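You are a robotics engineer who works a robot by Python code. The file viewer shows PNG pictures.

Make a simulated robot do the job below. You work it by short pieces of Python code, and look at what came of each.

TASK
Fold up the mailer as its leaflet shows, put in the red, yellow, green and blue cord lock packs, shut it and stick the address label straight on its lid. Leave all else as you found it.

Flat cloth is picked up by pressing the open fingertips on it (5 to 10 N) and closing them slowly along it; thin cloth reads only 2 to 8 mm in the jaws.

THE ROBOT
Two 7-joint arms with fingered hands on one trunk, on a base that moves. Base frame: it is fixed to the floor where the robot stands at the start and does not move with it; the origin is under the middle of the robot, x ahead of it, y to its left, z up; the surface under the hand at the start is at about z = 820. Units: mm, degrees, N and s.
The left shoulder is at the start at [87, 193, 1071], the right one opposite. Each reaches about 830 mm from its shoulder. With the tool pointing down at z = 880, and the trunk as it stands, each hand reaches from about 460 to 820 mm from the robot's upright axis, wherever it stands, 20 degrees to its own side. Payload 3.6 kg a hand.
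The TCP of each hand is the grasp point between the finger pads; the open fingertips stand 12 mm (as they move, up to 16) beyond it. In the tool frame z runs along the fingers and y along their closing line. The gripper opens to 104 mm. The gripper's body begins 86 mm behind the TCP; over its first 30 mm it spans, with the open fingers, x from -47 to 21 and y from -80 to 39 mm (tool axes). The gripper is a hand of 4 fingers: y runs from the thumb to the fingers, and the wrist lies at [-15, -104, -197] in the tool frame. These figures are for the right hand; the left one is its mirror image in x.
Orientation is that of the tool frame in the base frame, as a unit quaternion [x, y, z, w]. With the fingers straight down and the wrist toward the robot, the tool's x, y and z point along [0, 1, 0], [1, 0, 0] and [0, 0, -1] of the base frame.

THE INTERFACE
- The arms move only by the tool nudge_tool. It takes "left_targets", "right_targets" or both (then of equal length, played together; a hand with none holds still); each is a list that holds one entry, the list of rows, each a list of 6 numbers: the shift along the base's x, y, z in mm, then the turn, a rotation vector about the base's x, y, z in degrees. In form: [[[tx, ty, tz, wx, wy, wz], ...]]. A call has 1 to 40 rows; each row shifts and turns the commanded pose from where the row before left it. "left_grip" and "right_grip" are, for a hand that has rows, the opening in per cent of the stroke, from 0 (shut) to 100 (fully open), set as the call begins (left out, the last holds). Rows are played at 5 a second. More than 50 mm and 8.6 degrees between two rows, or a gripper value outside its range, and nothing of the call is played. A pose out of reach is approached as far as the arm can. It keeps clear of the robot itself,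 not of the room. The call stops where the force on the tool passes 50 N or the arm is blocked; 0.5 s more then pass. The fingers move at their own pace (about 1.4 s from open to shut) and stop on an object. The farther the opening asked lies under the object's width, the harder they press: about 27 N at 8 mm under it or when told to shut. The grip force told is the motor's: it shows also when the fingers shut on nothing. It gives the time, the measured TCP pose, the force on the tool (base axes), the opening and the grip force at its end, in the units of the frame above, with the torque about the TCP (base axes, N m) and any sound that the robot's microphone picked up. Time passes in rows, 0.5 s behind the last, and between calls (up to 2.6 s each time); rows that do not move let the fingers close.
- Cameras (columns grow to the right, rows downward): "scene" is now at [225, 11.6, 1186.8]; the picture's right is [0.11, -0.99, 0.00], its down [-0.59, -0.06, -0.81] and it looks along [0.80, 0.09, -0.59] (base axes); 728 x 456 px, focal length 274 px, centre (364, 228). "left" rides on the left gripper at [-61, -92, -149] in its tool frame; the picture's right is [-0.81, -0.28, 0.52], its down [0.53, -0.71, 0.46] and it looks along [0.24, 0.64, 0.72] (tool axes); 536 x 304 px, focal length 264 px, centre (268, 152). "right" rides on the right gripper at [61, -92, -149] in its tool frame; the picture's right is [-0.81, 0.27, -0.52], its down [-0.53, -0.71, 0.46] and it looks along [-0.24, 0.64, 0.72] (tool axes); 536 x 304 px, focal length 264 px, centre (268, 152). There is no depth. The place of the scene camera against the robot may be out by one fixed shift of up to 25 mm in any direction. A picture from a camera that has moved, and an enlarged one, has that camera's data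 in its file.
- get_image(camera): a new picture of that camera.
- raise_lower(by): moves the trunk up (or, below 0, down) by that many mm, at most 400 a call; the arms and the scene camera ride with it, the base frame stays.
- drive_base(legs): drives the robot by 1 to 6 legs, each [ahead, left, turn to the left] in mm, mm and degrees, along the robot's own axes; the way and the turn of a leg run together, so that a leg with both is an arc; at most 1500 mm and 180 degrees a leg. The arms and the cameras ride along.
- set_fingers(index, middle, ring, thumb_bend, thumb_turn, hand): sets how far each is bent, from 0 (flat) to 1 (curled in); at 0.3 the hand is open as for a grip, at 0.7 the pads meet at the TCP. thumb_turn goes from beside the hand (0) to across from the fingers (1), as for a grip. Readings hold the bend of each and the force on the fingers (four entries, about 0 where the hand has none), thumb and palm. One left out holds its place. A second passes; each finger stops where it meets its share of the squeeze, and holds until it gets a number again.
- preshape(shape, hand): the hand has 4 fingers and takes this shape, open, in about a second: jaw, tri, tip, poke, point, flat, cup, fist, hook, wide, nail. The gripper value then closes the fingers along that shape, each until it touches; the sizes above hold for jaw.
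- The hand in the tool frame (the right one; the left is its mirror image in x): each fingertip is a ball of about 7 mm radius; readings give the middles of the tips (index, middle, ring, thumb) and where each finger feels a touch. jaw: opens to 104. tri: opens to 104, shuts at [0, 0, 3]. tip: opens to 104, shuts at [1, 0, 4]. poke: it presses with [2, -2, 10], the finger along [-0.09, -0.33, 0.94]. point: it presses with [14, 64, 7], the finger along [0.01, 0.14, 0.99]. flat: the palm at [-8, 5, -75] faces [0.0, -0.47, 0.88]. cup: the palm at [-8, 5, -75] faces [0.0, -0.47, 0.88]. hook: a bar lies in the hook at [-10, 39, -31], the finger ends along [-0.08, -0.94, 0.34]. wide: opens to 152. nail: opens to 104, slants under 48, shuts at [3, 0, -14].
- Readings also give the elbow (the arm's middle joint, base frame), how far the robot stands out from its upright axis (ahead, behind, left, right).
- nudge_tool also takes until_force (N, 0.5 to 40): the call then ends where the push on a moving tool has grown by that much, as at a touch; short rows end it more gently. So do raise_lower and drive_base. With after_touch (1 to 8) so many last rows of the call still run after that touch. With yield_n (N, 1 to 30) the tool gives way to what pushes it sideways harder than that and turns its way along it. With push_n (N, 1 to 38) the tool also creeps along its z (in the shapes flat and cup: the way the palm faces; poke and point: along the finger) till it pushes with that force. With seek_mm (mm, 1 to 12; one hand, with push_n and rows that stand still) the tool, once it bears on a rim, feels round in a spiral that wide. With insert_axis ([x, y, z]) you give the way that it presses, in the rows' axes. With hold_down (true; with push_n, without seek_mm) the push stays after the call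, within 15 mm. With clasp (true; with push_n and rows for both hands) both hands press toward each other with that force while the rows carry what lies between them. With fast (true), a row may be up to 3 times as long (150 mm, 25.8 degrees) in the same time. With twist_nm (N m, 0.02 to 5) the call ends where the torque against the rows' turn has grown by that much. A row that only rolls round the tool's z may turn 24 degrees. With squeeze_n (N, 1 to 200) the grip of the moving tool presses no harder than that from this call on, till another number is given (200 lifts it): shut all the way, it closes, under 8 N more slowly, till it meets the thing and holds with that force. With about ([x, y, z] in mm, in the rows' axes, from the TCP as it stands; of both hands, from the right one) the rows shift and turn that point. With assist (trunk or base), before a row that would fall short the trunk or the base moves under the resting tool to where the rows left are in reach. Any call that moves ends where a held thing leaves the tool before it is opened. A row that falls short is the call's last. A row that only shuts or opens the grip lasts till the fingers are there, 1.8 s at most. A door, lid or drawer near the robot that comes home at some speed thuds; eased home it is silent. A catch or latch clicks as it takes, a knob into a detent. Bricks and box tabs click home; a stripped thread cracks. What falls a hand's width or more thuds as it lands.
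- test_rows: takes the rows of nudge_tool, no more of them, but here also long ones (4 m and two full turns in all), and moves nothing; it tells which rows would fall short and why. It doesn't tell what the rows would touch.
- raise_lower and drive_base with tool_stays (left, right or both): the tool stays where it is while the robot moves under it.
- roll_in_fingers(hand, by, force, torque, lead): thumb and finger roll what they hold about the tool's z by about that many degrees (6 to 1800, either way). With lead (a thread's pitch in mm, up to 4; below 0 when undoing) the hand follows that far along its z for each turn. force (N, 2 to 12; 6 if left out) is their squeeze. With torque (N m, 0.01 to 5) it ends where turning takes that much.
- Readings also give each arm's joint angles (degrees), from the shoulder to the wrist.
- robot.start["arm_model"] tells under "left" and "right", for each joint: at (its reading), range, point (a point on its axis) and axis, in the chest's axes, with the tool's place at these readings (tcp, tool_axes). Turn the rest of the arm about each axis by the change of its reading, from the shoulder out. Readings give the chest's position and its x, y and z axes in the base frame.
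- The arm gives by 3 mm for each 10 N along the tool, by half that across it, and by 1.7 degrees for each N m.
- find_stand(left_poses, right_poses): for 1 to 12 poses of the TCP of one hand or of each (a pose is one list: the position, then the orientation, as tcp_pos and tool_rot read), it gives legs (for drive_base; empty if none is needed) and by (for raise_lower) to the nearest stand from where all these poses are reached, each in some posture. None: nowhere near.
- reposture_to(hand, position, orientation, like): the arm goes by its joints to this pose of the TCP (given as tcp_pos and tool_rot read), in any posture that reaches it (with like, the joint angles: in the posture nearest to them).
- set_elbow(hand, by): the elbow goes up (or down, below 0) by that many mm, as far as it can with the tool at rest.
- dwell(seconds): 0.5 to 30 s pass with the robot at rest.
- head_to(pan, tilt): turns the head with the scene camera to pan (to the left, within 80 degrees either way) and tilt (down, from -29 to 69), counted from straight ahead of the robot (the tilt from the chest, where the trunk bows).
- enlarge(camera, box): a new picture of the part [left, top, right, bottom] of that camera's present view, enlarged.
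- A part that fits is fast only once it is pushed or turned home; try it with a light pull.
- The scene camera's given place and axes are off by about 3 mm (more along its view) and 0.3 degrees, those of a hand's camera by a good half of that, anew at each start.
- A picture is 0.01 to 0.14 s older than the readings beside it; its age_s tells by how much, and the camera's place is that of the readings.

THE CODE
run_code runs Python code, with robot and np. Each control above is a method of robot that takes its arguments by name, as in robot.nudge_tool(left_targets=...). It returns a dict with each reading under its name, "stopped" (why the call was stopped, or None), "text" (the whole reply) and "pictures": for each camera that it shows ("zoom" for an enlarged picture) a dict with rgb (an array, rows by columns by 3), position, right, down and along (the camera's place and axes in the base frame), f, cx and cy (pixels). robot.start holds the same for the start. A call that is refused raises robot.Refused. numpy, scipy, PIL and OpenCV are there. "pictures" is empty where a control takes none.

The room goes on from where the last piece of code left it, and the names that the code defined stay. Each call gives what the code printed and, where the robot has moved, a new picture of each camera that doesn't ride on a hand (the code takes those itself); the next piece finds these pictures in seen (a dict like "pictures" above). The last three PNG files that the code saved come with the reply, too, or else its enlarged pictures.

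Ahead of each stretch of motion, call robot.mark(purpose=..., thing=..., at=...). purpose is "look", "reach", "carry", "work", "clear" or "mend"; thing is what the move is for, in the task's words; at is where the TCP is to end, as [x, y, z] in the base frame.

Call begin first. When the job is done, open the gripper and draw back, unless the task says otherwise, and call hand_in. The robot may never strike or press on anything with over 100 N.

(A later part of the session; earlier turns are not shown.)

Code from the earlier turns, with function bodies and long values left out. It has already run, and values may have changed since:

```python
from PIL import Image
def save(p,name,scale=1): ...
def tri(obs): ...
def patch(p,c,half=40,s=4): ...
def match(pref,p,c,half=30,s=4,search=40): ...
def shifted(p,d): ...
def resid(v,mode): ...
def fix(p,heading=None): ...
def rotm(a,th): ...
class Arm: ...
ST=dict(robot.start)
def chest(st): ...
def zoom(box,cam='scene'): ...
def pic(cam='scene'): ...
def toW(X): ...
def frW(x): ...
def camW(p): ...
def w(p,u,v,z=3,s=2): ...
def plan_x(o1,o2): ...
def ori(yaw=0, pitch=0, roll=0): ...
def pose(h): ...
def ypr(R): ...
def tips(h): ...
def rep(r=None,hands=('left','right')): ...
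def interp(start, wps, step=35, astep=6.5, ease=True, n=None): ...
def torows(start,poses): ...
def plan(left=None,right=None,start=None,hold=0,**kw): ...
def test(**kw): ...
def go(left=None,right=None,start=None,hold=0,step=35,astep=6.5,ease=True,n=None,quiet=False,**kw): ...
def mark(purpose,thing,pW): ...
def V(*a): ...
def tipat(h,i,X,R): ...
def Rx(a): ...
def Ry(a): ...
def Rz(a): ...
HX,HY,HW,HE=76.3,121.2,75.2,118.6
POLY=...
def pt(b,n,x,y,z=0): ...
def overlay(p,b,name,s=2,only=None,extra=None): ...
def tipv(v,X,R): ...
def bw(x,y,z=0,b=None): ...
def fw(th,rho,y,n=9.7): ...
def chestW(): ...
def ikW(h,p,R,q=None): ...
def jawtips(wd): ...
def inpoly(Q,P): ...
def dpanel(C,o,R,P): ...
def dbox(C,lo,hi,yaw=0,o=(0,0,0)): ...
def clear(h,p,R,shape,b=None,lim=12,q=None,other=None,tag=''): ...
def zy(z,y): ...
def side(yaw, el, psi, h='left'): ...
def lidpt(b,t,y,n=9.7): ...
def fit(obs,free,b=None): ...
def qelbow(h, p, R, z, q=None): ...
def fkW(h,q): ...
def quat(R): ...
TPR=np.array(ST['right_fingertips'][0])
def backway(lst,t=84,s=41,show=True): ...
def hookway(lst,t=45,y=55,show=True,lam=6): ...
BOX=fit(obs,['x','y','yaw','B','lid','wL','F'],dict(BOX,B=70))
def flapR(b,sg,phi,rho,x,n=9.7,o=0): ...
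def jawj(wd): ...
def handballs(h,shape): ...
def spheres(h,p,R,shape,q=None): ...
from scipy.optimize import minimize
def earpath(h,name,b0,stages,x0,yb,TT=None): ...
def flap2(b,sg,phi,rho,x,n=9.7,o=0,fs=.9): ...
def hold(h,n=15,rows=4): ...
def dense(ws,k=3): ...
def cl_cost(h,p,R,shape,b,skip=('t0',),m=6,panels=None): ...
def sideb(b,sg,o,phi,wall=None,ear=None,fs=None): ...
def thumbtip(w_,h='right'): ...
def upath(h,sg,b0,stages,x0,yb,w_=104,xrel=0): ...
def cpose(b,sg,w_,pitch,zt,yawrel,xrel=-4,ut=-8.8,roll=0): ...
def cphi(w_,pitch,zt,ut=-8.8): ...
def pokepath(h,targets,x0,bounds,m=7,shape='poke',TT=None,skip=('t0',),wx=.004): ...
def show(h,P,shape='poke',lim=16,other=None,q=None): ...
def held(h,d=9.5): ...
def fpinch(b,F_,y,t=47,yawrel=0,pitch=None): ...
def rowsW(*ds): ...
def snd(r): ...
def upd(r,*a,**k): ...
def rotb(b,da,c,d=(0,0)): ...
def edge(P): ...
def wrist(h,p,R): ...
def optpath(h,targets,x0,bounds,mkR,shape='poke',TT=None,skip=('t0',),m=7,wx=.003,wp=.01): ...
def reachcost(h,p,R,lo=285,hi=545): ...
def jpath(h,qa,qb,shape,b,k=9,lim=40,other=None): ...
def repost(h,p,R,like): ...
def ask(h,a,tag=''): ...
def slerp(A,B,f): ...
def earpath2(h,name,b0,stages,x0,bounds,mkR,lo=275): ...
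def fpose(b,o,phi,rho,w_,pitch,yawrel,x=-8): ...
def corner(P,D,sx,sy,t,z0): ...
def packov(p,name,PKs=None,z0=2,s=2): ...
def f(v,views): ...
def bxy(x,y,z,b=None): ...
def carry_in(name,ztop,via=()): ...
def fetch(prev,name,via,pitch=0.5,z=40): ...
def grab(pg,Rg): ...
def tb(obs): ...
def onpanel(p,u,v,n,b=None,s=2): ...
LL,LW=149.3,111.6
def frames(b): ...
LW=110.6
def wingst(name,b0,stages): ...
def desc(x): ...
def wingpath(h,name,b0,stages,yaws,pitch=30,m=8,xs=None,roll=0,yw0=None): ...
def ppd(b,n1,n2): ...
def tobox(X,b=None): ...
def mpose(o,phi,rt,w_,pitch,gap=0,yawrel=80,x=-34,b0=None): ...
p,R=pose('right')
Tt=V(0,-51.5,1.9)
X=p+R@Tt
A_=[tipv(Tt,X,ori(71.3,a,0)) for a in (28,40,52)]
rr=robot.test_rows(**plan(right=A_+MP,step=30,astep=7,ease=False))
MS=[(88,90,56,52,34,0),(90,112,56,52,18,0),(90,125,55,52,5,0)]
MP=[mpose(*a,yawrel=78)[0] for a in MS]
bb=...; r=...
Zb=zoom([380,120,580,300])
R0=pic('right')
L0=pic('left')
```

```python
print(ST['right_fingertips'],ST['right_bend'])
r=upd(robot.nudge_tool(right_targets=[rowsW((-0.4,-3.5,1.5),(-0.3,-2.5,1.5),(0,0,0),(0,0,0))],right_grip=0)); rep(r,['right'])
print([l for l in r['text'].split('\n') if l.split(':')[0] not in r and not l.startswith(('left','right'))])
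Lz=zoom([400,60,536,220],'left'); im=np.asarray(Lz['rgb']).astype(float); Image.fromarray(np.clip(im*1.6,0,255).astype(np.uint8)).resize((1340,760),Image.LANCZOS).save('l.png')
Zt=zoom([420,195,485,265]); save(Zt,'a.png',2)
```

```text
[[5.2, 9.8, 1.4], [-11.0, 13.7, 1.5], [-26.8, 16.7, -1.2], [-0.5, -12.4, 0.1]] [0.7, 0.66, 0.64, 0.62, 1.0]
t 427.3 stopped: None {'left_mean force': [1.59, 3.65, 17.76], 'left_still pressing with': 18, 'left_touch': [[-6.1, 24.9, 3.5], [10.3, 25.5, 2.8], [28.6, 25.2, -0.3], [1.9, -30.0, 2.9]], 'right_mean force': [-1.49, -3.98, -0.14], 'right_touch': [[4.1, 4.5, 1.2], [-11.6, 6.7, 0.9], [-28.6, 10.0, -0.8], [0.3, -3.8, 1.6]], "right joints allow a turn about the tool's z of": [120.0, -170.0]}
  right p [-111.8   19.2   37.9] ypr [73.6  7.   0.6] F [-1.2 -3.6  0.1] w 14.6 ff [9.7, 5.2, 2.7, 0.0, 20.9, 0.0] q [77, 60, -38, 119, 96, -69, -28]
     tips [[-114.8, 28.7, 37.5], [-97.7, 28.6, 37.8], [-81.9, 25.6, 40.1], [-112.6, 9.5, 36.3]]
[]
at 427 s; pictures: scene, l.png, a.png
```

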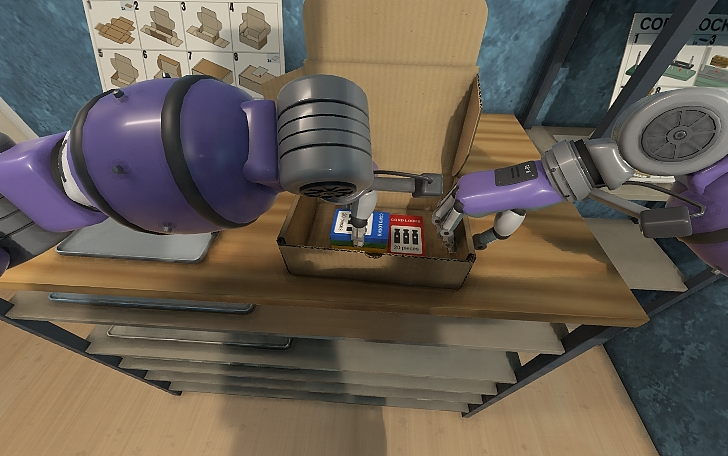

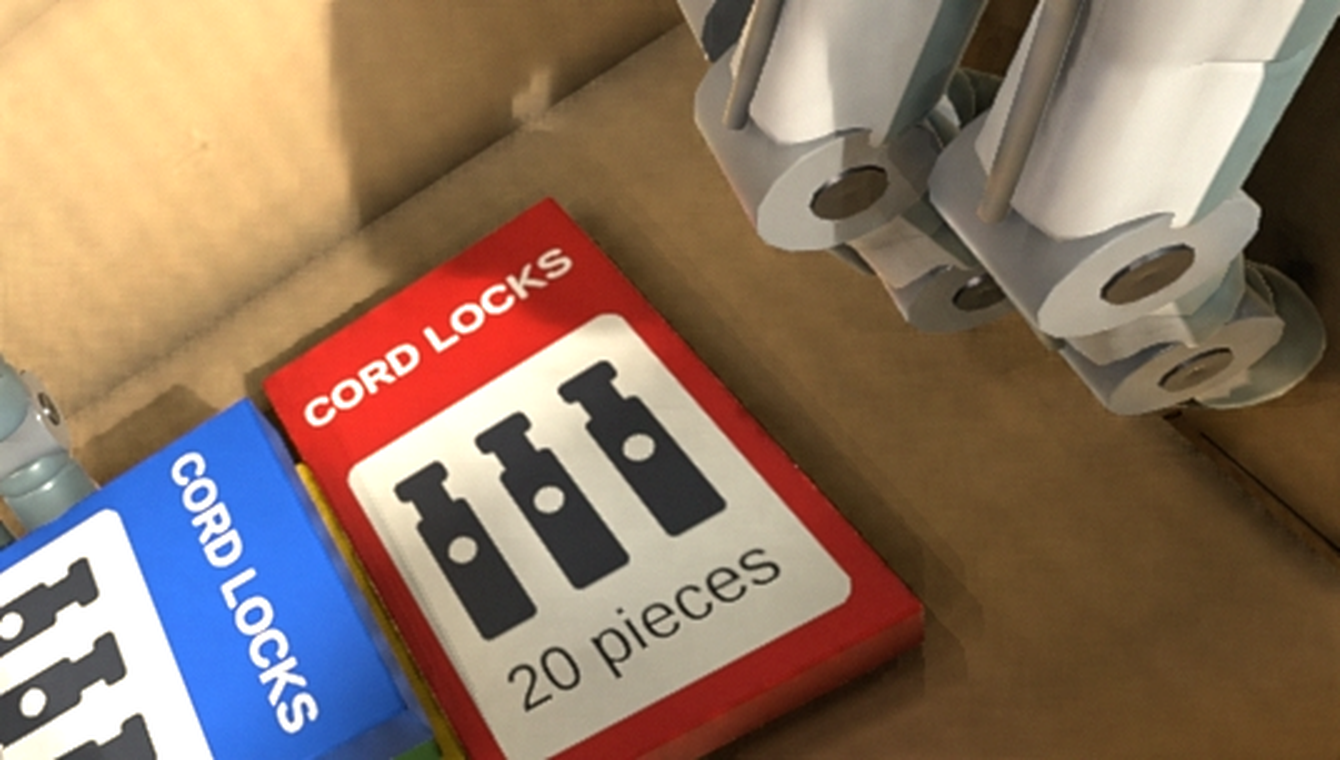

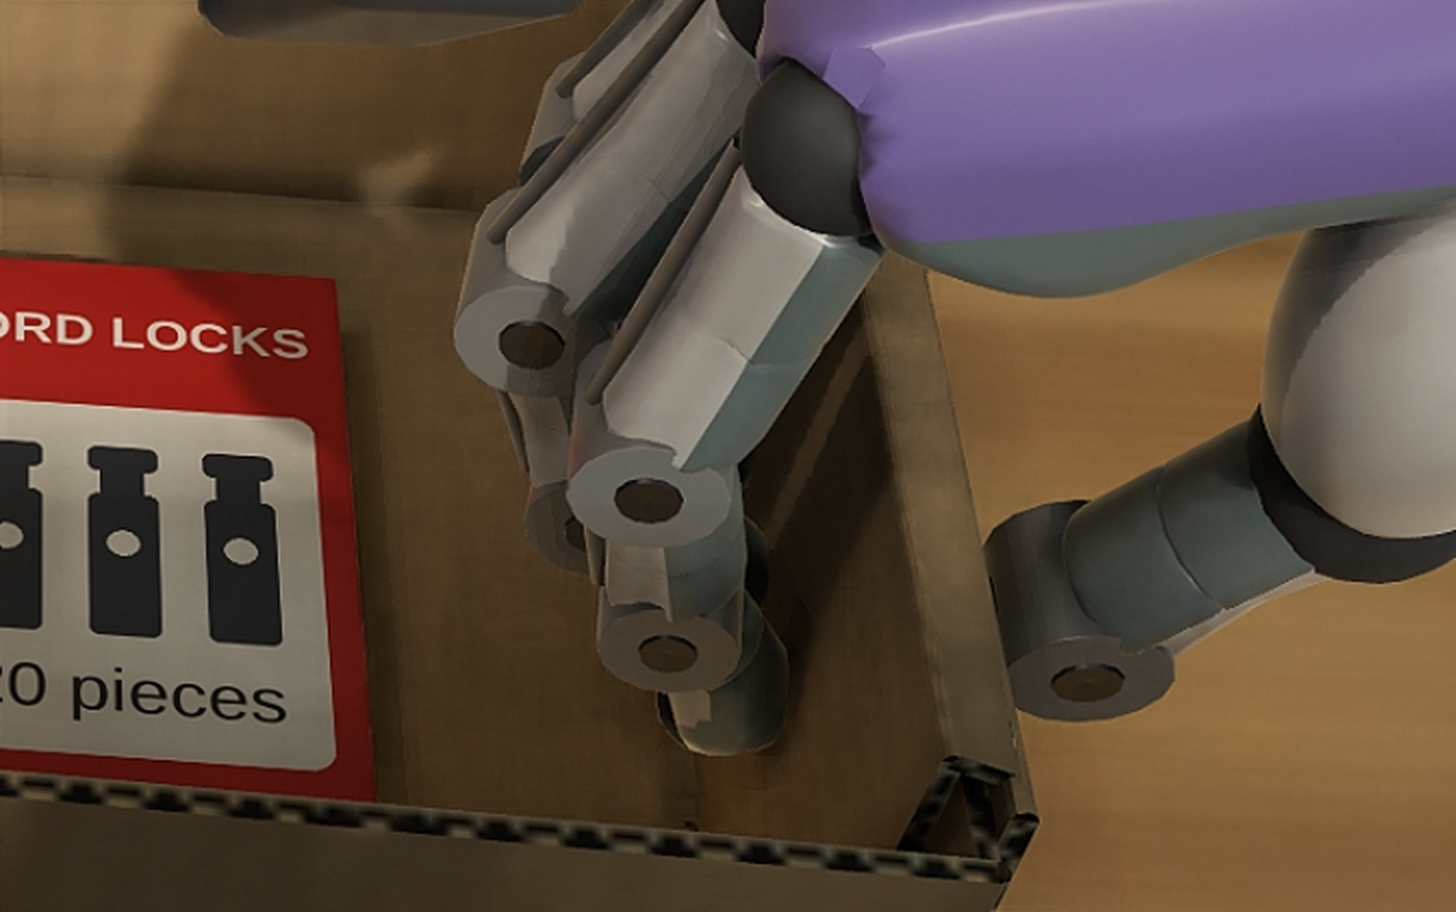

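```python
mark('work','side wall tabs of the mailer',pose('right')[0]+V(0,-1,-3))
r=upd(robot.nudge_tool(right_targets=[rowsW((-0.3,-1.5,-2),(0,0,-2),(0,0,-2),(0,0,-2),(0,0,-2),(0,0,-2),(0,0,0),(0,0,0))],until_force=20)); rep(r,['right'])
Lz=zoom([480,120,536,190],'left'); im=np.asarray(Lz['rgb']).astype(float); Image.fromarray(np.clip(im*1.8,0,255).astype(np.uint8)).resize((1340,760),Image.LANCZOS).save('l.png')
Zt=zoom([420,195,485,265]); save(Zt,'a.png',2)
```

```text
t 429.4 stopped: stopped in row 8 (right hand): the force on the tool changed by as much as was asked; the commanded pose now lies on the row's line, as far along as the tool got {'left_mean force': [3.76, 2.54, 16.77], 'left_still pressing with': 18, 'left_touch': [[-6.5, 24.9, 4.2], [9.5, 24.7, 4.2], [27.8, 25.5, -0.3], [1.6, -29.8, 2.8]], 'right_mean force': [-4.99, -3.7, 20.05], 'right_touch': [[4.0, 5.2, 0.7], [-11.0, 7.1, 2.8], [-28.3, 10.3, -0.9], [-0.6, -4.1, 1.1]], "right joints allow a turn about the tool's z of": [120.0, -170.0], 'stopped in row 8 (right hand)': "the force on the tool changed by as much as was asked; the commanded pose now lies on the row's line, as far along as the tool got"}
  right p [-111.7   18.8   37.5] ypr [74.2  7.5 -0.1] F [-3.4 -2.5  5.3] w 14.0 ff [11.2, 5.9, 3.4, 0.0, 23.8, 0.0] q [77, 60, -37, 119, 96, -69, -29]
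     tips [[-113.1, 28.6, 36.9], [-97.8, 28.3, 37.6], [-82.0, 25.5, 40.2], [-113.1, 10.3, 36.3]]
at 429 s; pictures: scene, l.png, a.png
```

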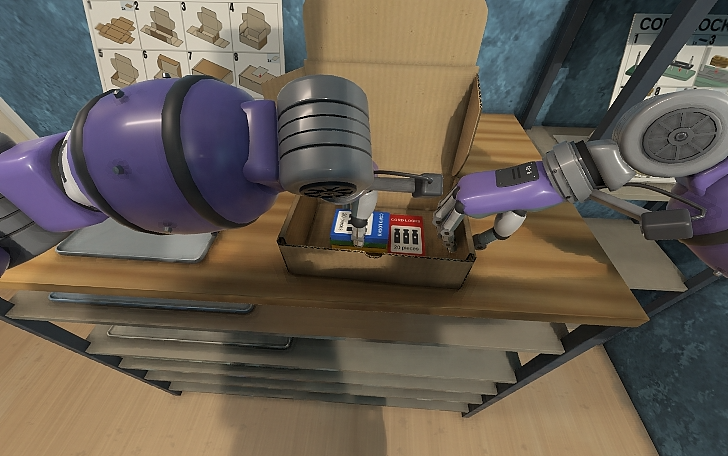

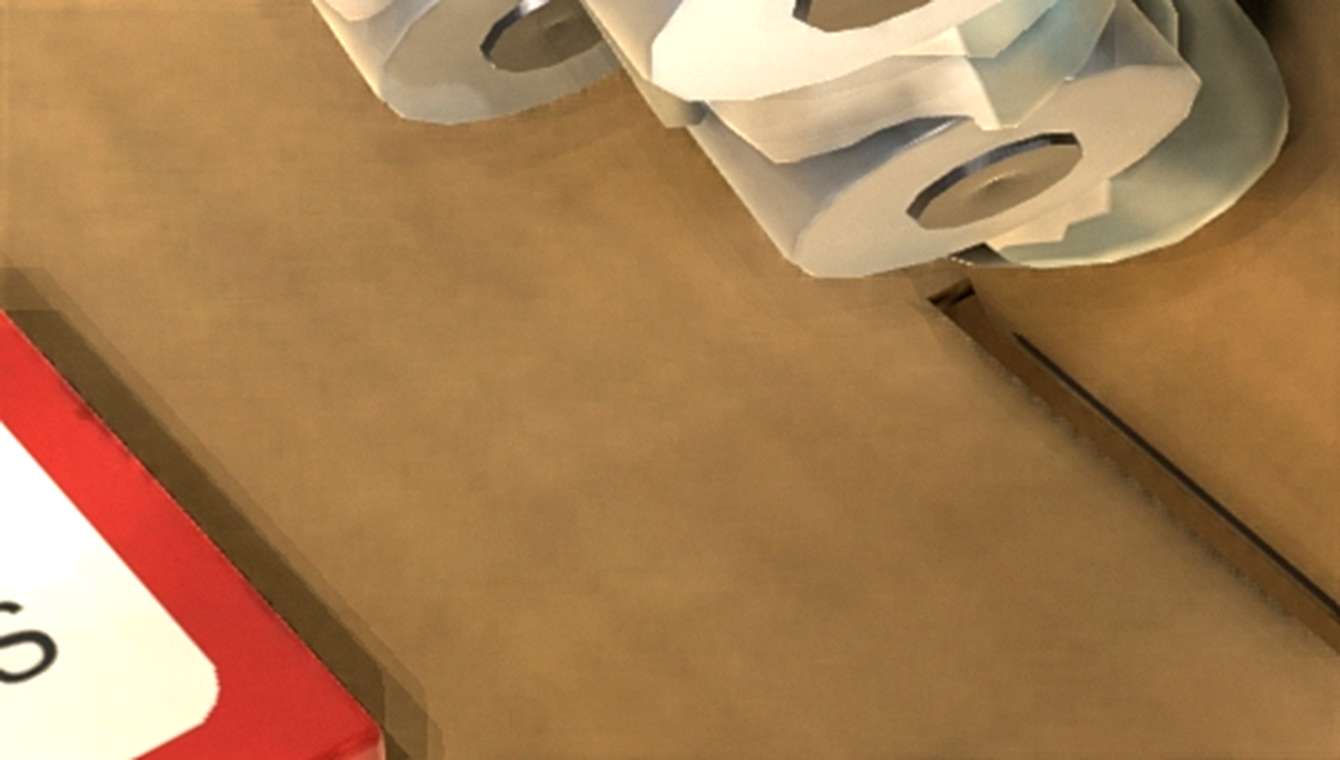

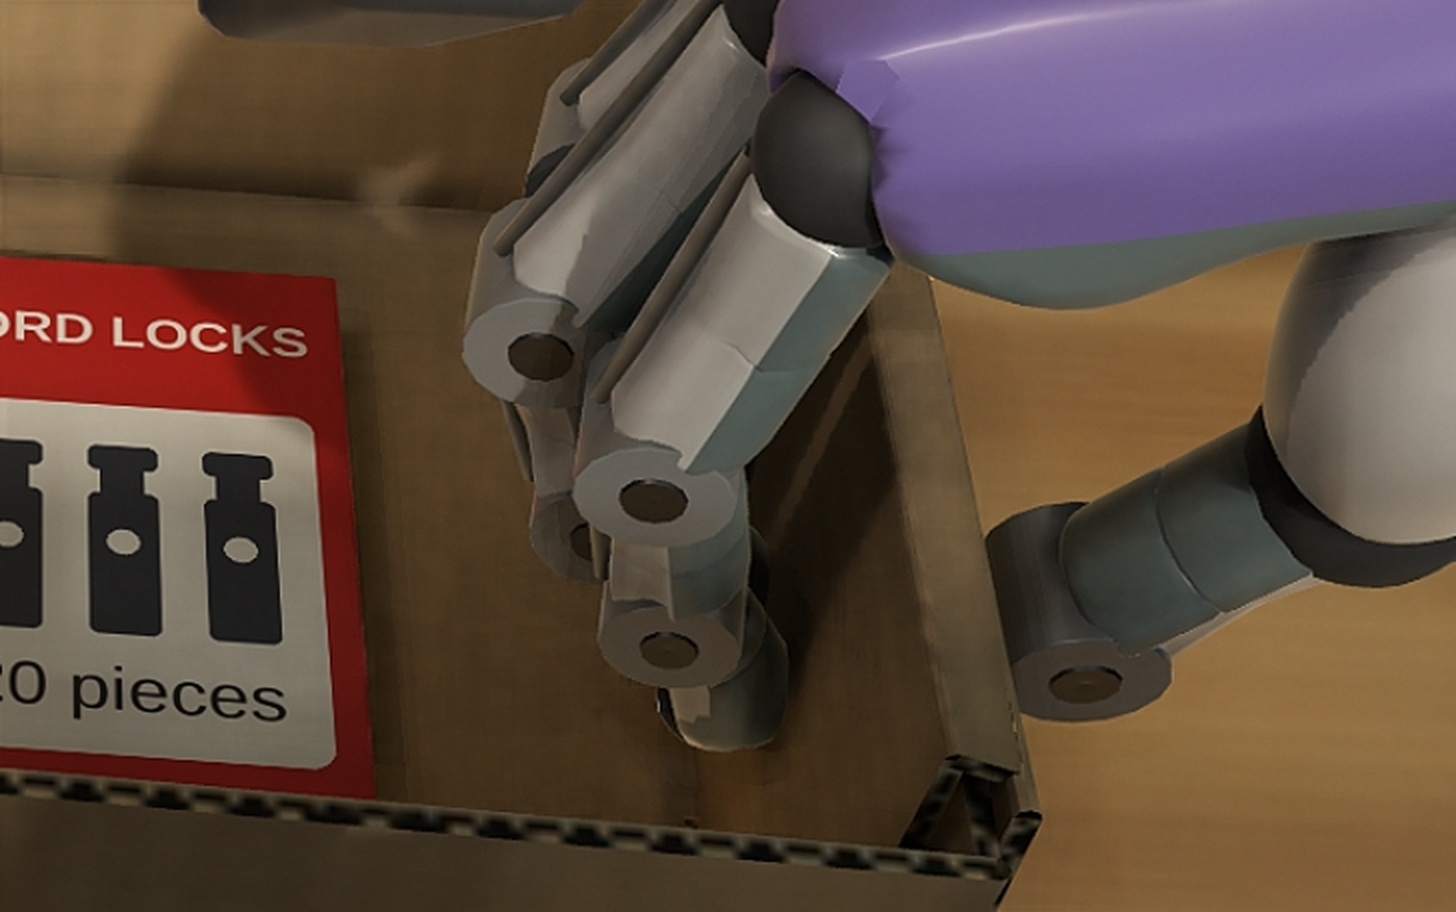

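```python
mark('clear','side wall of the mailer',pose('right')[0]+V(0,0,75))
r=upd(robot.nudge_tool(right_targets=[rowsW((-0.8,-0.8,2),(0,0,0))])); 
r=upd(robot.nudge_tool(right_targets=[[[0.]*6]*2],right_grip=34)); rep(r)
Lz=zoom([400,60,536,220],'left'); im=np.asarray(Lz['rgb']).astype(float); Image.fromarray(np.clip(im*1.6,0,255).astype(np.uint8)).resize((1340,760),Image.LANCZOS).save('l.png')
Zb=zoom([260,40,560,310]); overlay(Zb,dict(BOX,oR=90,sR=84,iR=96),'o.png')
```

```text
t 432.1 stopped: None {'left_mean force': [1.52, 3.23, 17.82], 'left_still pressing with': 18, 'left_touch': [[-6.2, 25.0, 3.8], [10.4, 25.4, 3.6], [27.3, 24.4, -0.5], [1.4, -29.9, 3.9]], 'right_mean force': [-0.42, -0.3, 0.24], "right joints allow a turn about the tool's z of": [120.0, -170.0]}
  left p [-64.2 156.7  35.9] ypr [-6.3  0.9 -0.1] F [ 1.   3.4 18.8] w 43.0 ff [15.5, 9.4, 4.1, 0.0, 28.0, 0.0] q [112, 26, -80, 120, 44, -96, 82]
     tips [[-36.0, 147.3, 32.9], [-34.4, 163.8, 31.8], [-32.0, 180.7, 36.1], [-99.0, 161.8, 32.1]]
  right p [-112.2   17.7   38.4] ypr [74.   7.7 -0.2] F [0.2 0.2 0.6] w 35.1 ff [0.0, 0.0, 0.1, 0.1, 0.0, 0.0] q [77, 60, -37, 120, 96, -69, -29]
     tips [[-111.1, 43.4, 38.0], [-94.8, 37.7, 37.5], [-79.2, 33.9, 42.1], [-119.0, -6.3, 32.0]]
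at 432 s; pictures: scene, l.png, o.png
```

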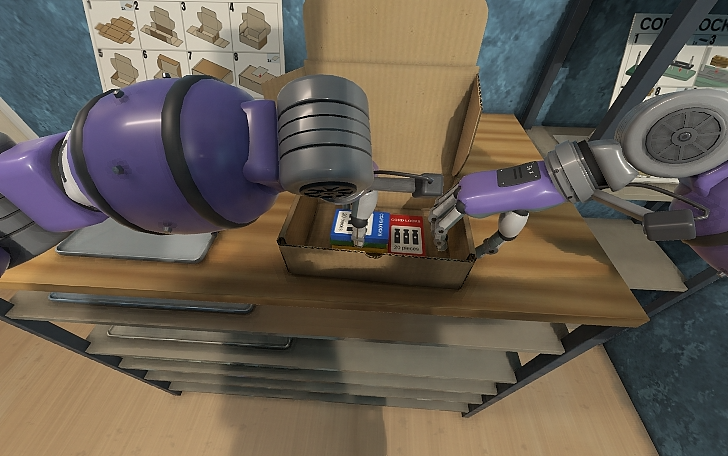

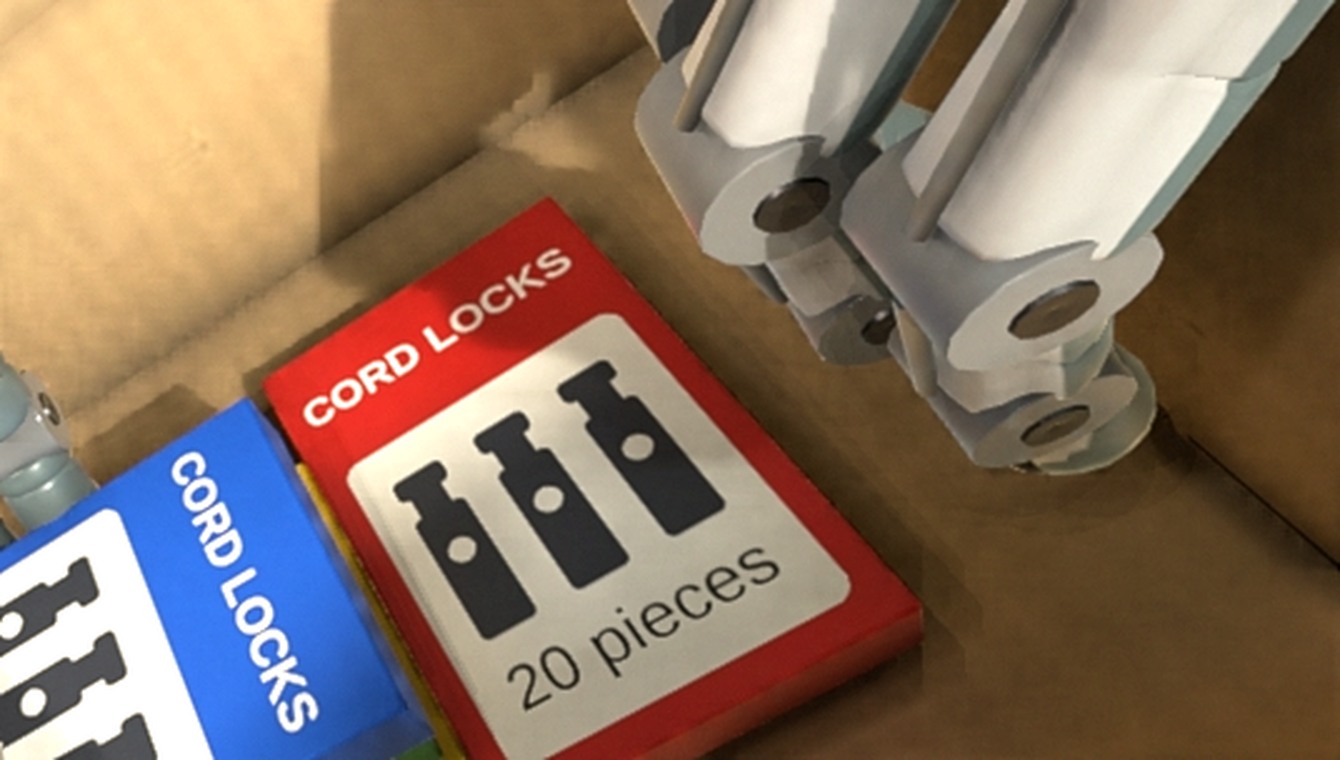

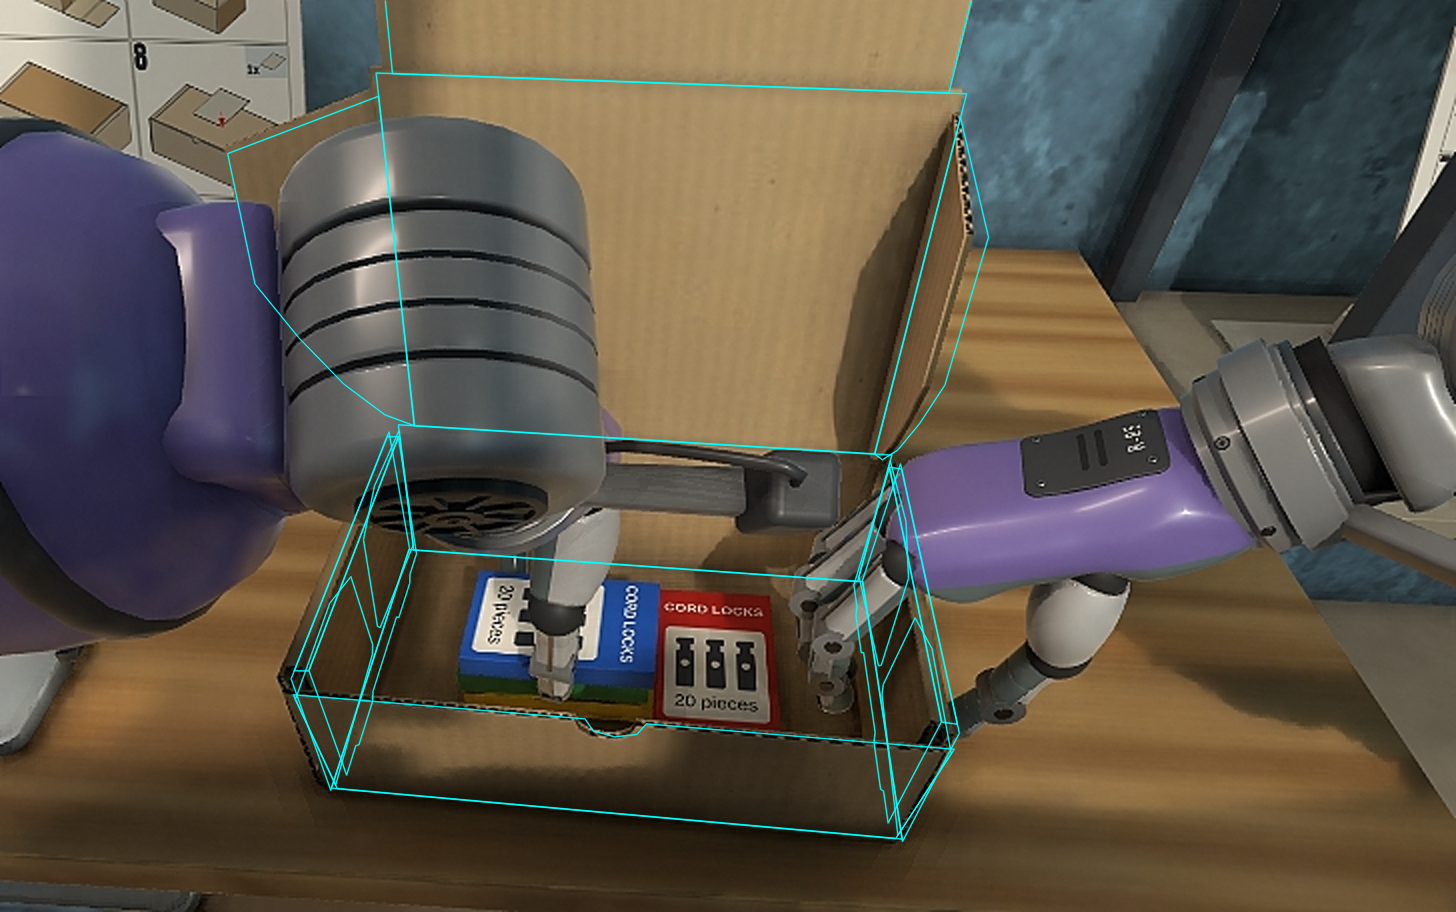

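```python
BOX.update(oR=90,sR=84,iR=96)
ob=[(Zb,899,840,'base',-HX-1.3,-HY-1.3,-1.3),(Zb,322,786,'base',-HX-1.3,HY+1.3,-1.3),(Zb,946,747,'F',-75.2,-118.6),(Zb,285,691,'F',-75.2,118.6),(Zb,961,91,'lid',LL+1,-LW-1.3),(Zb,372,65,'lid',LL+1,LW+1.3),(Zb,970,232,'wR',119,-65.5),(Zb,226,146,'wL',119,65.5),(Zb,928,386,'wR',66,-65.5)]
b=fit(ob,['x','y','yaw','F','lid','wR','wL'],dict(BOX,B=82)); BOX.update(b)
print([np.round(tobox(w(Zb,u_,v_,14.2)),1).tolist() for u_,v_ in ((661,590),(769,596),(778,722))],[np.round(tobox(w(Zb,u_,v_,37)),1).tolist() for u_,v_ in ((477,570),(660,582),(655,675),(459,657))])
def packballs(C,r):
    L=np.array([tobox(c) for c in C]); out={}
    for n,lo,hi in (('pile',(-28,-19,0),(31,70,37)),('red',(-39,-74,0),(48,-17,14.2))):
        d=np.linalg.norm(np.maximum(0,np.maximum(np.array(lo)-L,L-np.array(hi))),axis=1)-r; out[n]=d
    return out
def holdpose(v,b):
    return tipv(TPR,bxy(v[0],v[1],2.7+6.5,b),ori(b['yaw']+v[2],v[3],v[4]))
def hcost(v,b,show_=False):
    p,R=holdpose(v,b); C,r,n=handballs('right','poke'); C=p+C@R.T; n=np.array(n); c=0; F=frames(b); info={}
    for nm,(o,Rp) in F.items():
        d=dpanel(C,o,Rp,POLY[nm])-r
        if nm=='B': kn=np.isin(n,['f1','f2']); c+=3*(d[kn].min()-0.0)**2+(np.maximum(0,3-d[~kn])**2).sum(); info['B']=(d[kn].min(),C[kn][d[kn].argmin()][2])
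        elif nm=='base': c+=(np.maximum(0,8-d[(n!='t0')&(n!='f0')])**2).sum()
        else: c+=(np.maximum(0,(4 if nm=='lid' else 12)-d)**2).sum()
    for k,d in packballs(C,r).items(): c+=(np.maximum(0,np.where((n=='t0')|(n=='f0'),2.5,6)-d)**2).sum(); info[k]=d.min()
    if show_: print(info)
    return c+.01*(v[2]-25)**2+.01*(v[3]-18)**2+.01*v[4]**2+.005*(v[1]+40)**2
s=minimize(hcost,[55,-45,20,20,0],args=(BOX,),method='L-BFGS-B',options=dict(eps=.2)); print(np.round(s.x,1),s.fun); hcost(s.x,BOX,True); HV=s.x
HP=holdpose(HV,BOX); qh=clear('right',*HP,'poke',BOX,lim=25,q=V(90,55,-50,110,70,-80,20))
```

```text
{'x': -65.7, 'y': 130.2, 'yaw': -7.0, 'F': 83.4, 'lid': 0.7, 'wR': 91.1, 'wL': -0.0} res mm [1.1, 0.4, 0.7, 0.4, 1.5, 1.4, 0.3, 1.6, 2.4]
[[44.6, -18.2, 14.2], [46.1, -71.9, 14.2], [-32.1, -73.1, 14.2]] [[25.7, 70.0, 37.0], [26.9, -16.9, 37.0], [-30.1, -17.3, 37.0], [-29.1, 68.2, 37.0]]
[ 56.1 -43.7  17.1  22.3  -6.7] 12.079645365135868
{'B': (np.float64(-0.5477287040745074), np.float64(57.98282364664387)), 'pile': np.float64(17.500392381158715), 'red': np.float64(0.6403195524843)}
 r p [-17, 78, 12] q [80, 40, -60, 129, 8, -81, 56]  f1/B:-1 t0/base:1 t0/table:2 f2/B:3 f1/lid:8 f2/lid:9 flange/iR:14 t0/B:15 flange/sR:15 th/base:16 f0/B:16 f0/base:17 cam/F:17 th/table:18 f0/table:18 flange/F:20 flange/eFR:20 flange/oR:21 palm/lid:24
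at 432 s; pictures: none, as the robot has not moved
```

```python
def wingst(name,b0,stages):
    sg=1 if name=='wL' else -1; out=[]
    for wa,B,lid,hh,s,gap in stages:
        b=dict(b0); b.update({name:wa,'B':B,'lid':lid}); out.append((pt(b,name,hh,sg*s,-7.2-gap),b))
    return out
STL=[(0,82,1,52,46,8),(8,84,8,52,46,0),(25,85,10,52,45,0),(50,84.5,7,51,43,0),(75,84,4,50,41,0),(100,83,1,49,40,0),(125,82,-1,48,41,0),(145,82,-3,49,43,0),(163,82,-6,50,45,0)]
PL=wingpath('left','wL',BOX,STL,[-88,-88,-86,-80,-73,-65,-56,-48,-42],pitch=42,m=6,xs=V(-88,40,-20),roll=-22,yw0=-88)
othR=spheres('right',*HP,'poke',qh)[:2]
show('left',PL,lim=20,other=othR,q=V(100,52,-55,66,145,-73,-58))
for _,b,_,_ in PL: print(round(b['wL']),ppd(b,'wL','sL'),ppd(b,'wL','oL'),ppd(dict(b,B=91),'wL','sL'),end=' | ')
```

```text
[-77.  44. -25.][ 61. 272. 126.] l p [63, 275, 126] q [101, 41, -57, 61, 145, -67, -54]  t0/wL:5 th/wL:6 f0/wL:6 t3/wL:7 f1/wL:19 t1/wL:20
[-78.  41. -39.][ 36. 276. 128.] l p [38, 279, 128] q [102, 42, -60, 61, 147, -71, -42]  t0/wL:-3 f0/wL:5 th/wL:6 t3/wL:9
[-78.  41. -35.][ 18. 275. 127.] l p [21, 278, 127] q [100, 46, -59, 69, 147, -68, -44]  t0/wL:-3 f0/wL:6 th/wL:8 t3/wL:13
[-74.  41. -34.][  5. 266. 126.] l p [7, 269, 127] q [97, 51, -58, 81, 146, -58, -42]  t0/wL:-2 f0/wL:6 th/wL:14 t3/wL:19
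[-68.  43. -34.][ -2. 251. 127.] l p [-1, 255, 128] q [93, 55, -58, 92, 145, -44, -39]  t0/wL:-2 f0/wL:6
[-61.  46. -33.][ -2. 234. 129.] l p [-2, 237, 129] q [91, 59, -60, 103, 142, -27, -34]  t0/wL:-2 f0/wL:6 f1/wL:16
[-52.  47. -31.][  2. 215. 129.] l p [2, 219, 129] q [100, 62, -75, 112, 132, -5, -23]  t0/wL:-2 f0/wL:6 f1/wL:10 f1/lid:14
[-43.  48. -30.][ 10. 201. 130.] l p [9, 205, 130] q [126, 59, -107, 119, 140, 19, -25]  t0/wL:-2 f1/wL:6 f0/wL:6 f1/lid:12 f2/wL:13 f2/lid:16
[-35.  52. -27.][ 22. 190. 129.] l p [21, 193, 129] q [130, 53, -115, 123, 149, 39, -34]  t0/wL:-2 f1/wL:6 f0/wL:7 f2/wL:10 f1/lid:11 f2/lid:12 t0/lid:13
0 13.5 10.0 1.5 | 8 9.4 5.8 0.7 | 25 4.9 2.7 0.3 | 50 2.8 4.1 0.6 | 75 3.4 8.3 2.7 | 100 7.7 12.0 5.1 | 125 12.1 14.1 5.2 | 145 13.9 14.1 5.2 | 163 14.3 14.1 5.2 |
at 432 s; pictures: none, as the robot has not moved
```

```python
pl,Rl=pose('left'); pr_,Rr_=pose('right'); (pL0,RL0)=PL[0][0]
L1w=[(pl+V(0,0,50),Rl),(pl+V(0,15,85),slerp(Rl,RL0,.1)),(V(-55,270,140),slerp(Rl,RL0,.5)),(V(-15,335,138),slerp(Rl,RL0,.85))]
R1w=[(pr_+V(0,0,50),Rr_),(pr_+V(0,2,72),Rr_),(V(-100,40,135),slerp(Rr_,HP[1],.35)),(V(-75,70,135),slerp(Rr_,HP[1],.7))]
L2w=[(pL0+V(0,48,4),RL0),(pL0+V(2,16,1),RL0),(pL0,RL0)]
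R2w=[(HP[0]+V(-22,3,85),HP[1]),(HP[0]+V(-8,1,30),HP[1]),(HP[0]+V(-3,0,9),HP[1])]
n=11; A=interp((pl,Rl),L1w,n=n); Bq=interp((pr_,Rr_),R1w,n=n); ql=qr=None
for a,c in zip(A,Bq):
    o=spheres('right',*c,36,qr); qr=clear('right',*c,36,BOX,lim=12,q=qr); ql=clear('left',*a,68,BOX,lim=12,q=ql,other=o[:2])
print('--')
for a in interp(L1w[-1],L2w,n=6): ql=clear('left',*a,'poke',BOX,lim=15,q=ql)
for c in interp(R1w[-1],R2w,n=6): qr=clear('right',*c,'poke',BOX,lim=15,q=qr); print('    packs',{k:round(v.min()) for k,v in packballs(*spheres('right',*c,'poke',qr)[:2]).items()})
print(robot.test_rows(**plan(left=L1w+L2w+[x[0] for x in PL[1:]],step=45,astep=8,ease=False))['text'][:300])
print(robot.test_rows(**plan(right=R1w+R2w,step=45,astep=8,ease=False))['text'][:300])
```

```text
r p [-112, 18, 55] q [79, 60, -36, 120, 97, -70, -27]  t2/iR:9 t3/oR:10 t1/iR:12
 l p [-64, 157, 57] q [113, 26, -78, 121, 47, -97, 81]  
 r p [-112, 18, 88] q [83, 59, -35, 120, 99, -74, -24]  t3/oR:11
 l p [-64, 161, 96] q [117, 28, -74, 122, 52, -98, 79]  
 r p [-111, 21, 112] q [87, 59, -34, 121, 99, -76, -20]  
 l p [-63, 179, 122] q [116, 36, -69, 126, 56, -90, 72]  
 r p [-108, 27, 119] q [87, 60, -34, 124, 95, -73, -12]  
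 l p [-61, 204, 127] q [112, 45, -65, 128, 59, -79, 64]  
 r p [-105, 32, 126] q [88, 60, -35, 128, 89, -71, -4]  
 l p [-59, 229, 132] q [108, 54, -61, 128, 65, -67, 54]  
 r p [-101, 38, 132] q [89, 60, -35, 131, 82, -71, 6]  
 l p [-56, 254, 137] q [104, 62, -58, 126, 75, -55, 40]  
 r p [-96, 45, 135] q [90, 58, -37, 134, 75, -72, 15]  
 l p [-51, 277, 140] q [100, 67, -56, 121, 90, -46, 21]  
 r p [-89, 53, 135] q [91, 56, -39, 136, 66, -74, 24]  
 l p [-39, 296, 139] q [96, 68, -53, 113, 108, -43, -1]  
 r p [-82, 61, 135] q [92, 53, -41, 138, 58, -78, 32]  
 l p [-28, 314, 139] q [91, 66, -48, 104, 124, -47, -21]  
 r p [-77, 67, 135] q [93, 50, -43, 139, 52, -82, 37]  
 l p [-19, 328, 138] q [88, 63, -45, 96, 132, -53, -32]  
 r p [-75, 70, 135] q [93, 49, -44, 139, 49, -84, 40]  
 l p [-15, 335, 138] q [88, 62, -44, 92, 135, -57, -37]  
--
 l p [-1, 333, 137] q [89, 58, -44, 87, 136, -60, -39]  
 l p [26, 329, 134] q [92, 51, -44, 75, 136, -67, -45]  
 l p [53, 325, 131] q [96, 43, -45, 61, 137, -75, -51]  
 l p [64, 306, 128] q [98, 39, -45, 57, 136, -75, -52]  t0/wL:11 f0/wL:13
 l p [64, 285, 127] q [97, 38, -46, 59, 136, -72, -51]  t0/wL:5 f0/wL:5 th/wL:14
 l p [63, 275, 126] q [97, 38, -46, 61, 135, -71, -51]  t0/wL:5 f0/wL:5 th/wL:6 t3/wL:7
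 r p [-68, 72, 128] q [93, 47, -46, 139, 43, -86, 43]  
    packs {'pile': 88, 'red': 103}
 r p [-54, 76, 113] q [91, 43, -50, 139, 32, -90, 49]  
    packs {'pile': 73, 'red': 89}
 r p [-40, 81, 99] q [90, 39, -55, 137, 22, -95, 54]  
    packs {'pile': 57, 'red': 75}
 r p [-30, 80, 63] q [86, 40, -58, 134, 16, -90, 55]  
    packs {'pile': 29, 'red': 39}
 r p [-23, 79, 34] q [83, 40, -60, 131, 12, -85, 56]  f1/B:9 f1/lid:9 f2/lid:12 f2/B:13
    packs {'pile': 21, 'red': 10}
 r p [-20, 78, 21] q [81, 41, -60, 130, 10, -83, 56]  f1/B:4 f2/B:7 f1/lid:8 f2/lid:8 t0/base:10 t0/table:11
    packs {'pile': 19, 'red': -1}
every row is in reach
left fingertips at the last pose, as now bent (base frame): [[491.0, -415.0, 962.0], [500.0, -405.0, 955.0], [511.0, -391.0, 950.0], [450.0, -399.0, 915.0]]
right hand would fall short: row 11, 12 (row 11: the arm would meet the other arm; short by 12.0 mm and 0.0 degrees; another posture of the arm reaches the last pose; with assist the robot looks for a place from which the rows are in reach)
right fingertips at the last pose, as now bent (base frame)
at 432 s; pictures: scene
```

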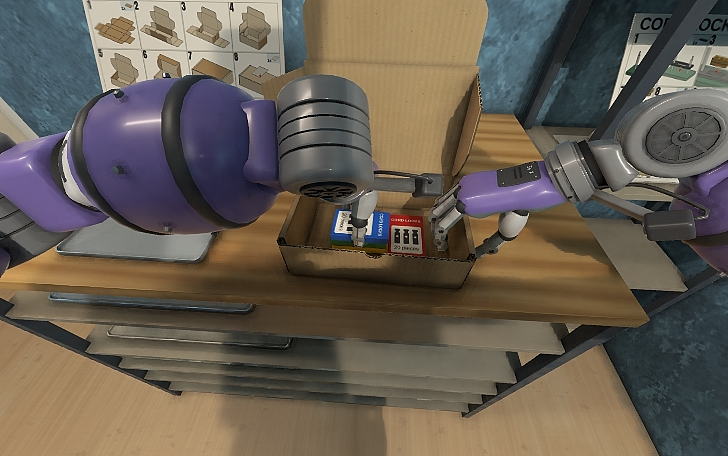

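```python
R1w=[(pr_+V(0,0,50),Rr_),(pr_+V(0,2,72),Rr_),(V(-95,45,130),slerp(Rr_,HP[1],.35)),(V(-62,72,122),slerp(Rr_,HP[1],.72))]
mark('clear','blue cord lock pack',L1w[-1][0])
r=go(left=[(pl+V(0,0,0.5),Rl)],start=held('left',10),n=2,ease=False)
r=upd(robot.nudge_tool(left_targets=[[[0.]*6]],left_grip=66))
r=go(left=L1w,right=R1w,n=13)
Zb=zoom([240,40,560,310]); overlay(Zb,BOX,'o.png')
```

```text
t 432.9 stopped: None {'left_touch': [[-5.8, 25.0, 4.1], [9.8, 24.8, 3.8], [27.8, 25.4, -0.6], [0.3, -29.7, 3.3]], "left joints allow a turn about the tool's z of": [230.0, -100.0]}
  left p [-65.6 155.4  37.5] ypr [-6.4  0.5 -0.1] F [0.7 0.9 3.2] w 42.5 ff [15.2, 8.3, 3.4, 0.0, 26.6, 0.1] q [112, 26, -79, 120, 45, -96, 82]
     tips [[-37.5, 146.1, 34.3], [-35.8, 162.5, 33.2], [-33.4, 179.4, 37.5], [-100.1, 159.6, 34.4]]
t 437.5 stopped: None {"left joints allow a turn about the tool's z of": [80.0, -220.0], "right joints allow a turn about the tool's z of": [40.0, -220.0]}
  left p [-19.7 334.9 139.6] ypr [-65.   35.6 -24.9] F [-0.1  0.4  0.5] w 70.0 ff [0.1, 0.1, 0.0, 0.0, 0.0, 0.0] q [86, 62, -42, 93, 134, -57, -35]
     tips [[-1.5, 303.8, 160.9], [12.8, 310.1, 153.1], [26.9, 318.8, 149.9], [-43.3, 360.8, 113.8]]
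  right p [-62.3  73.3 122. ] ypr [28.2 17.7 -6.6] F [ 0.  -0.2 -0.2] w 35.1 ff [0.0, 0.1, 0.0, 0.1, 0.0, 0.1] q [90, 47, -44, 137, 45, -84, 39]
     tips [[-43.5, 90.6, 125.3], [-36.2, 75.0, 126.5], [-29.0, 61.4, 133.0], [-82.3, 61.0, 111.5]]
at 438 s; pictures: scene, o.png
```

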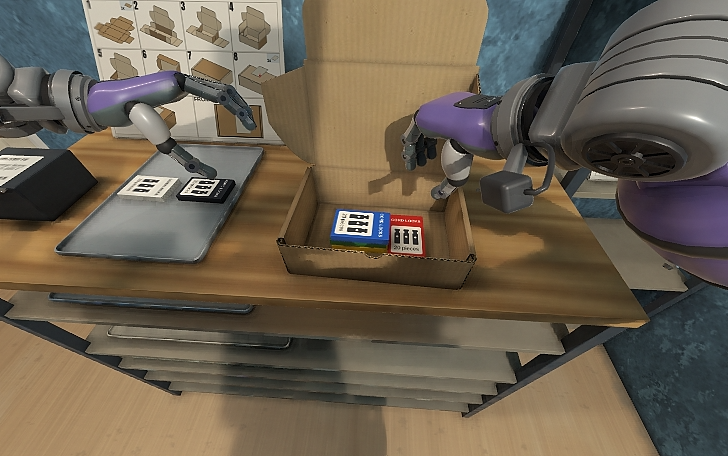

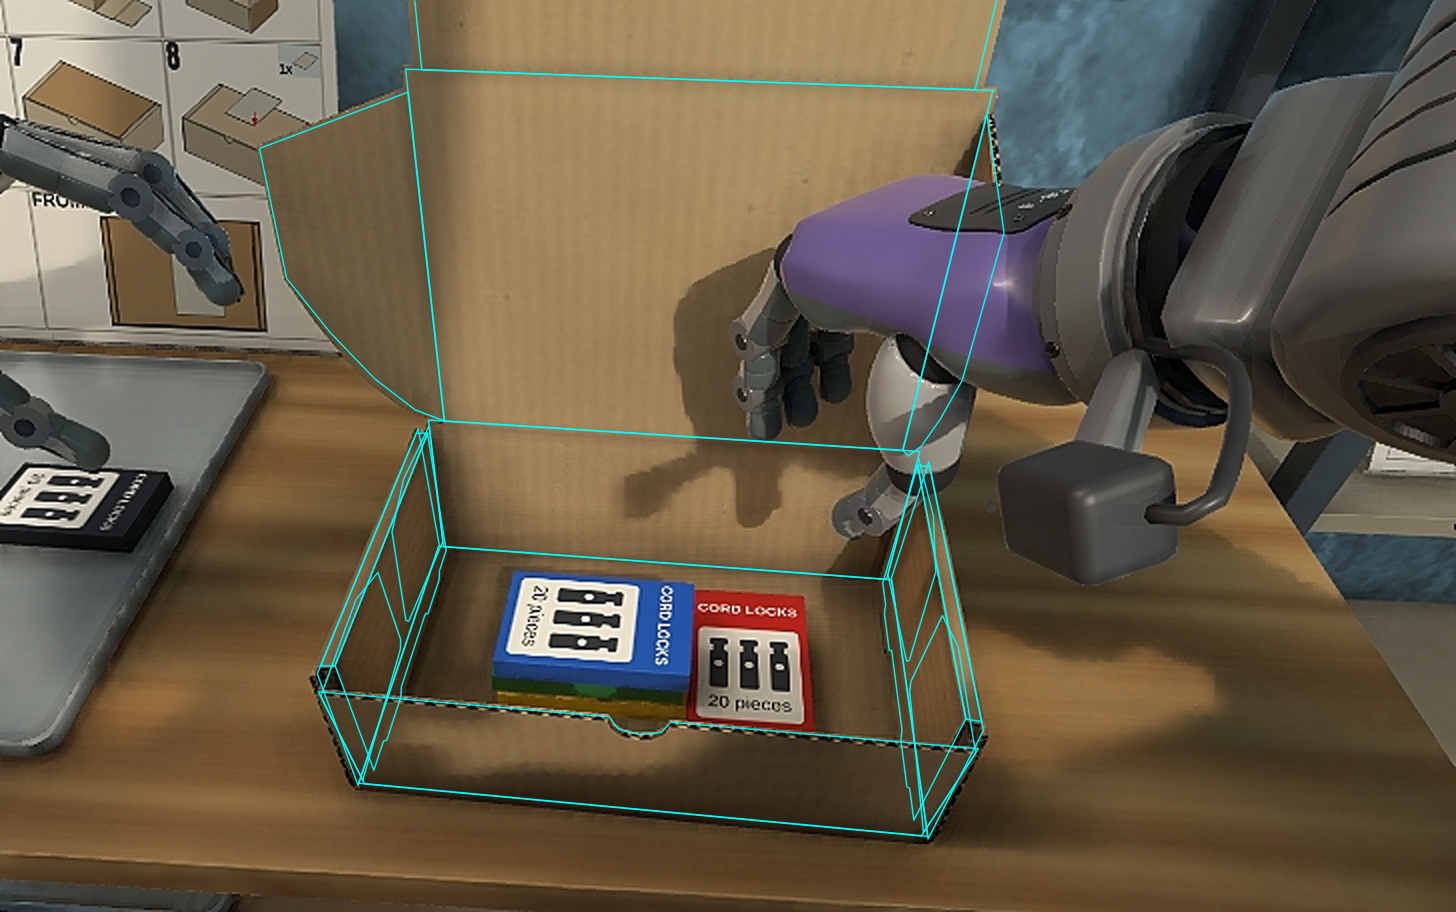

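```python
R0=pic('right'); overlay(R0,BOX,'r.png',only=['B','lid','base','F'],extra=[bxy(46,-18,14.2),bxy(46,-72,14.2),bxy(-38,-18,14.2)])
mark('reach','mailer',HP[0])
upd(robot.preshape(shape='poke',hand='right')); upd(robot.preshape(shape='poke',hand='left'))
R2w=[(HP[0]+V(-20,1,80),HP[1]),(HP[0]+V(-5,0,32),HP[1]),(HP[0]+V(-2,0,14),HP[1])]
r=go(left=L2w,right=R2w,n=8)
L0=pic('left'); overlay(L0,BOX,'l.png',only=['wL','lid','B','oL'])
R1=pic('right'); overlay(R1,BOX,'r1.png',only=['B','lid','base','F'])
```

```text
t 443.5 stopped: None {"left joints allow a turn about the tool's z of": [30.0, -180.0], "right joints allow a turn about the tool's z of": [90.0, -250.0]}
  left p [ 66.1 275.7 124.7] ypr [-77.1  44.  -25.1] F [0.7 0.8 0.4] w 0.0 ff [0.0, 0.0, 0.0, 0.0, 0.0, 0.0] q [97, 37, -44, 60, 134, -72, -50]
     tips [[64.2, 273.0, 123.5], [79.4, 316.1, 149.4], [92.5, 325.8, 145.1], [64.8, 307.3, 151.8]]
  right p [-17.4  77.1  28.5] ypr [10.2 22.  -6.7] F [-0.1 -0.3  0.2] w 0.0 ff [0.0, 0.0, 0.0, 0.0, 0.1, 0.0] q [81, 40, -58, 130, 11, -84, 54]
     tips [[-16.7, 79.6, 24.9], [-38.0, 68.6, 70.7], [-40.6, 53.6, 79.0], [-37.8, 84.4, 64.4]]
at 444 s; pictures: scene, r.png, l.png, r1.png
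```

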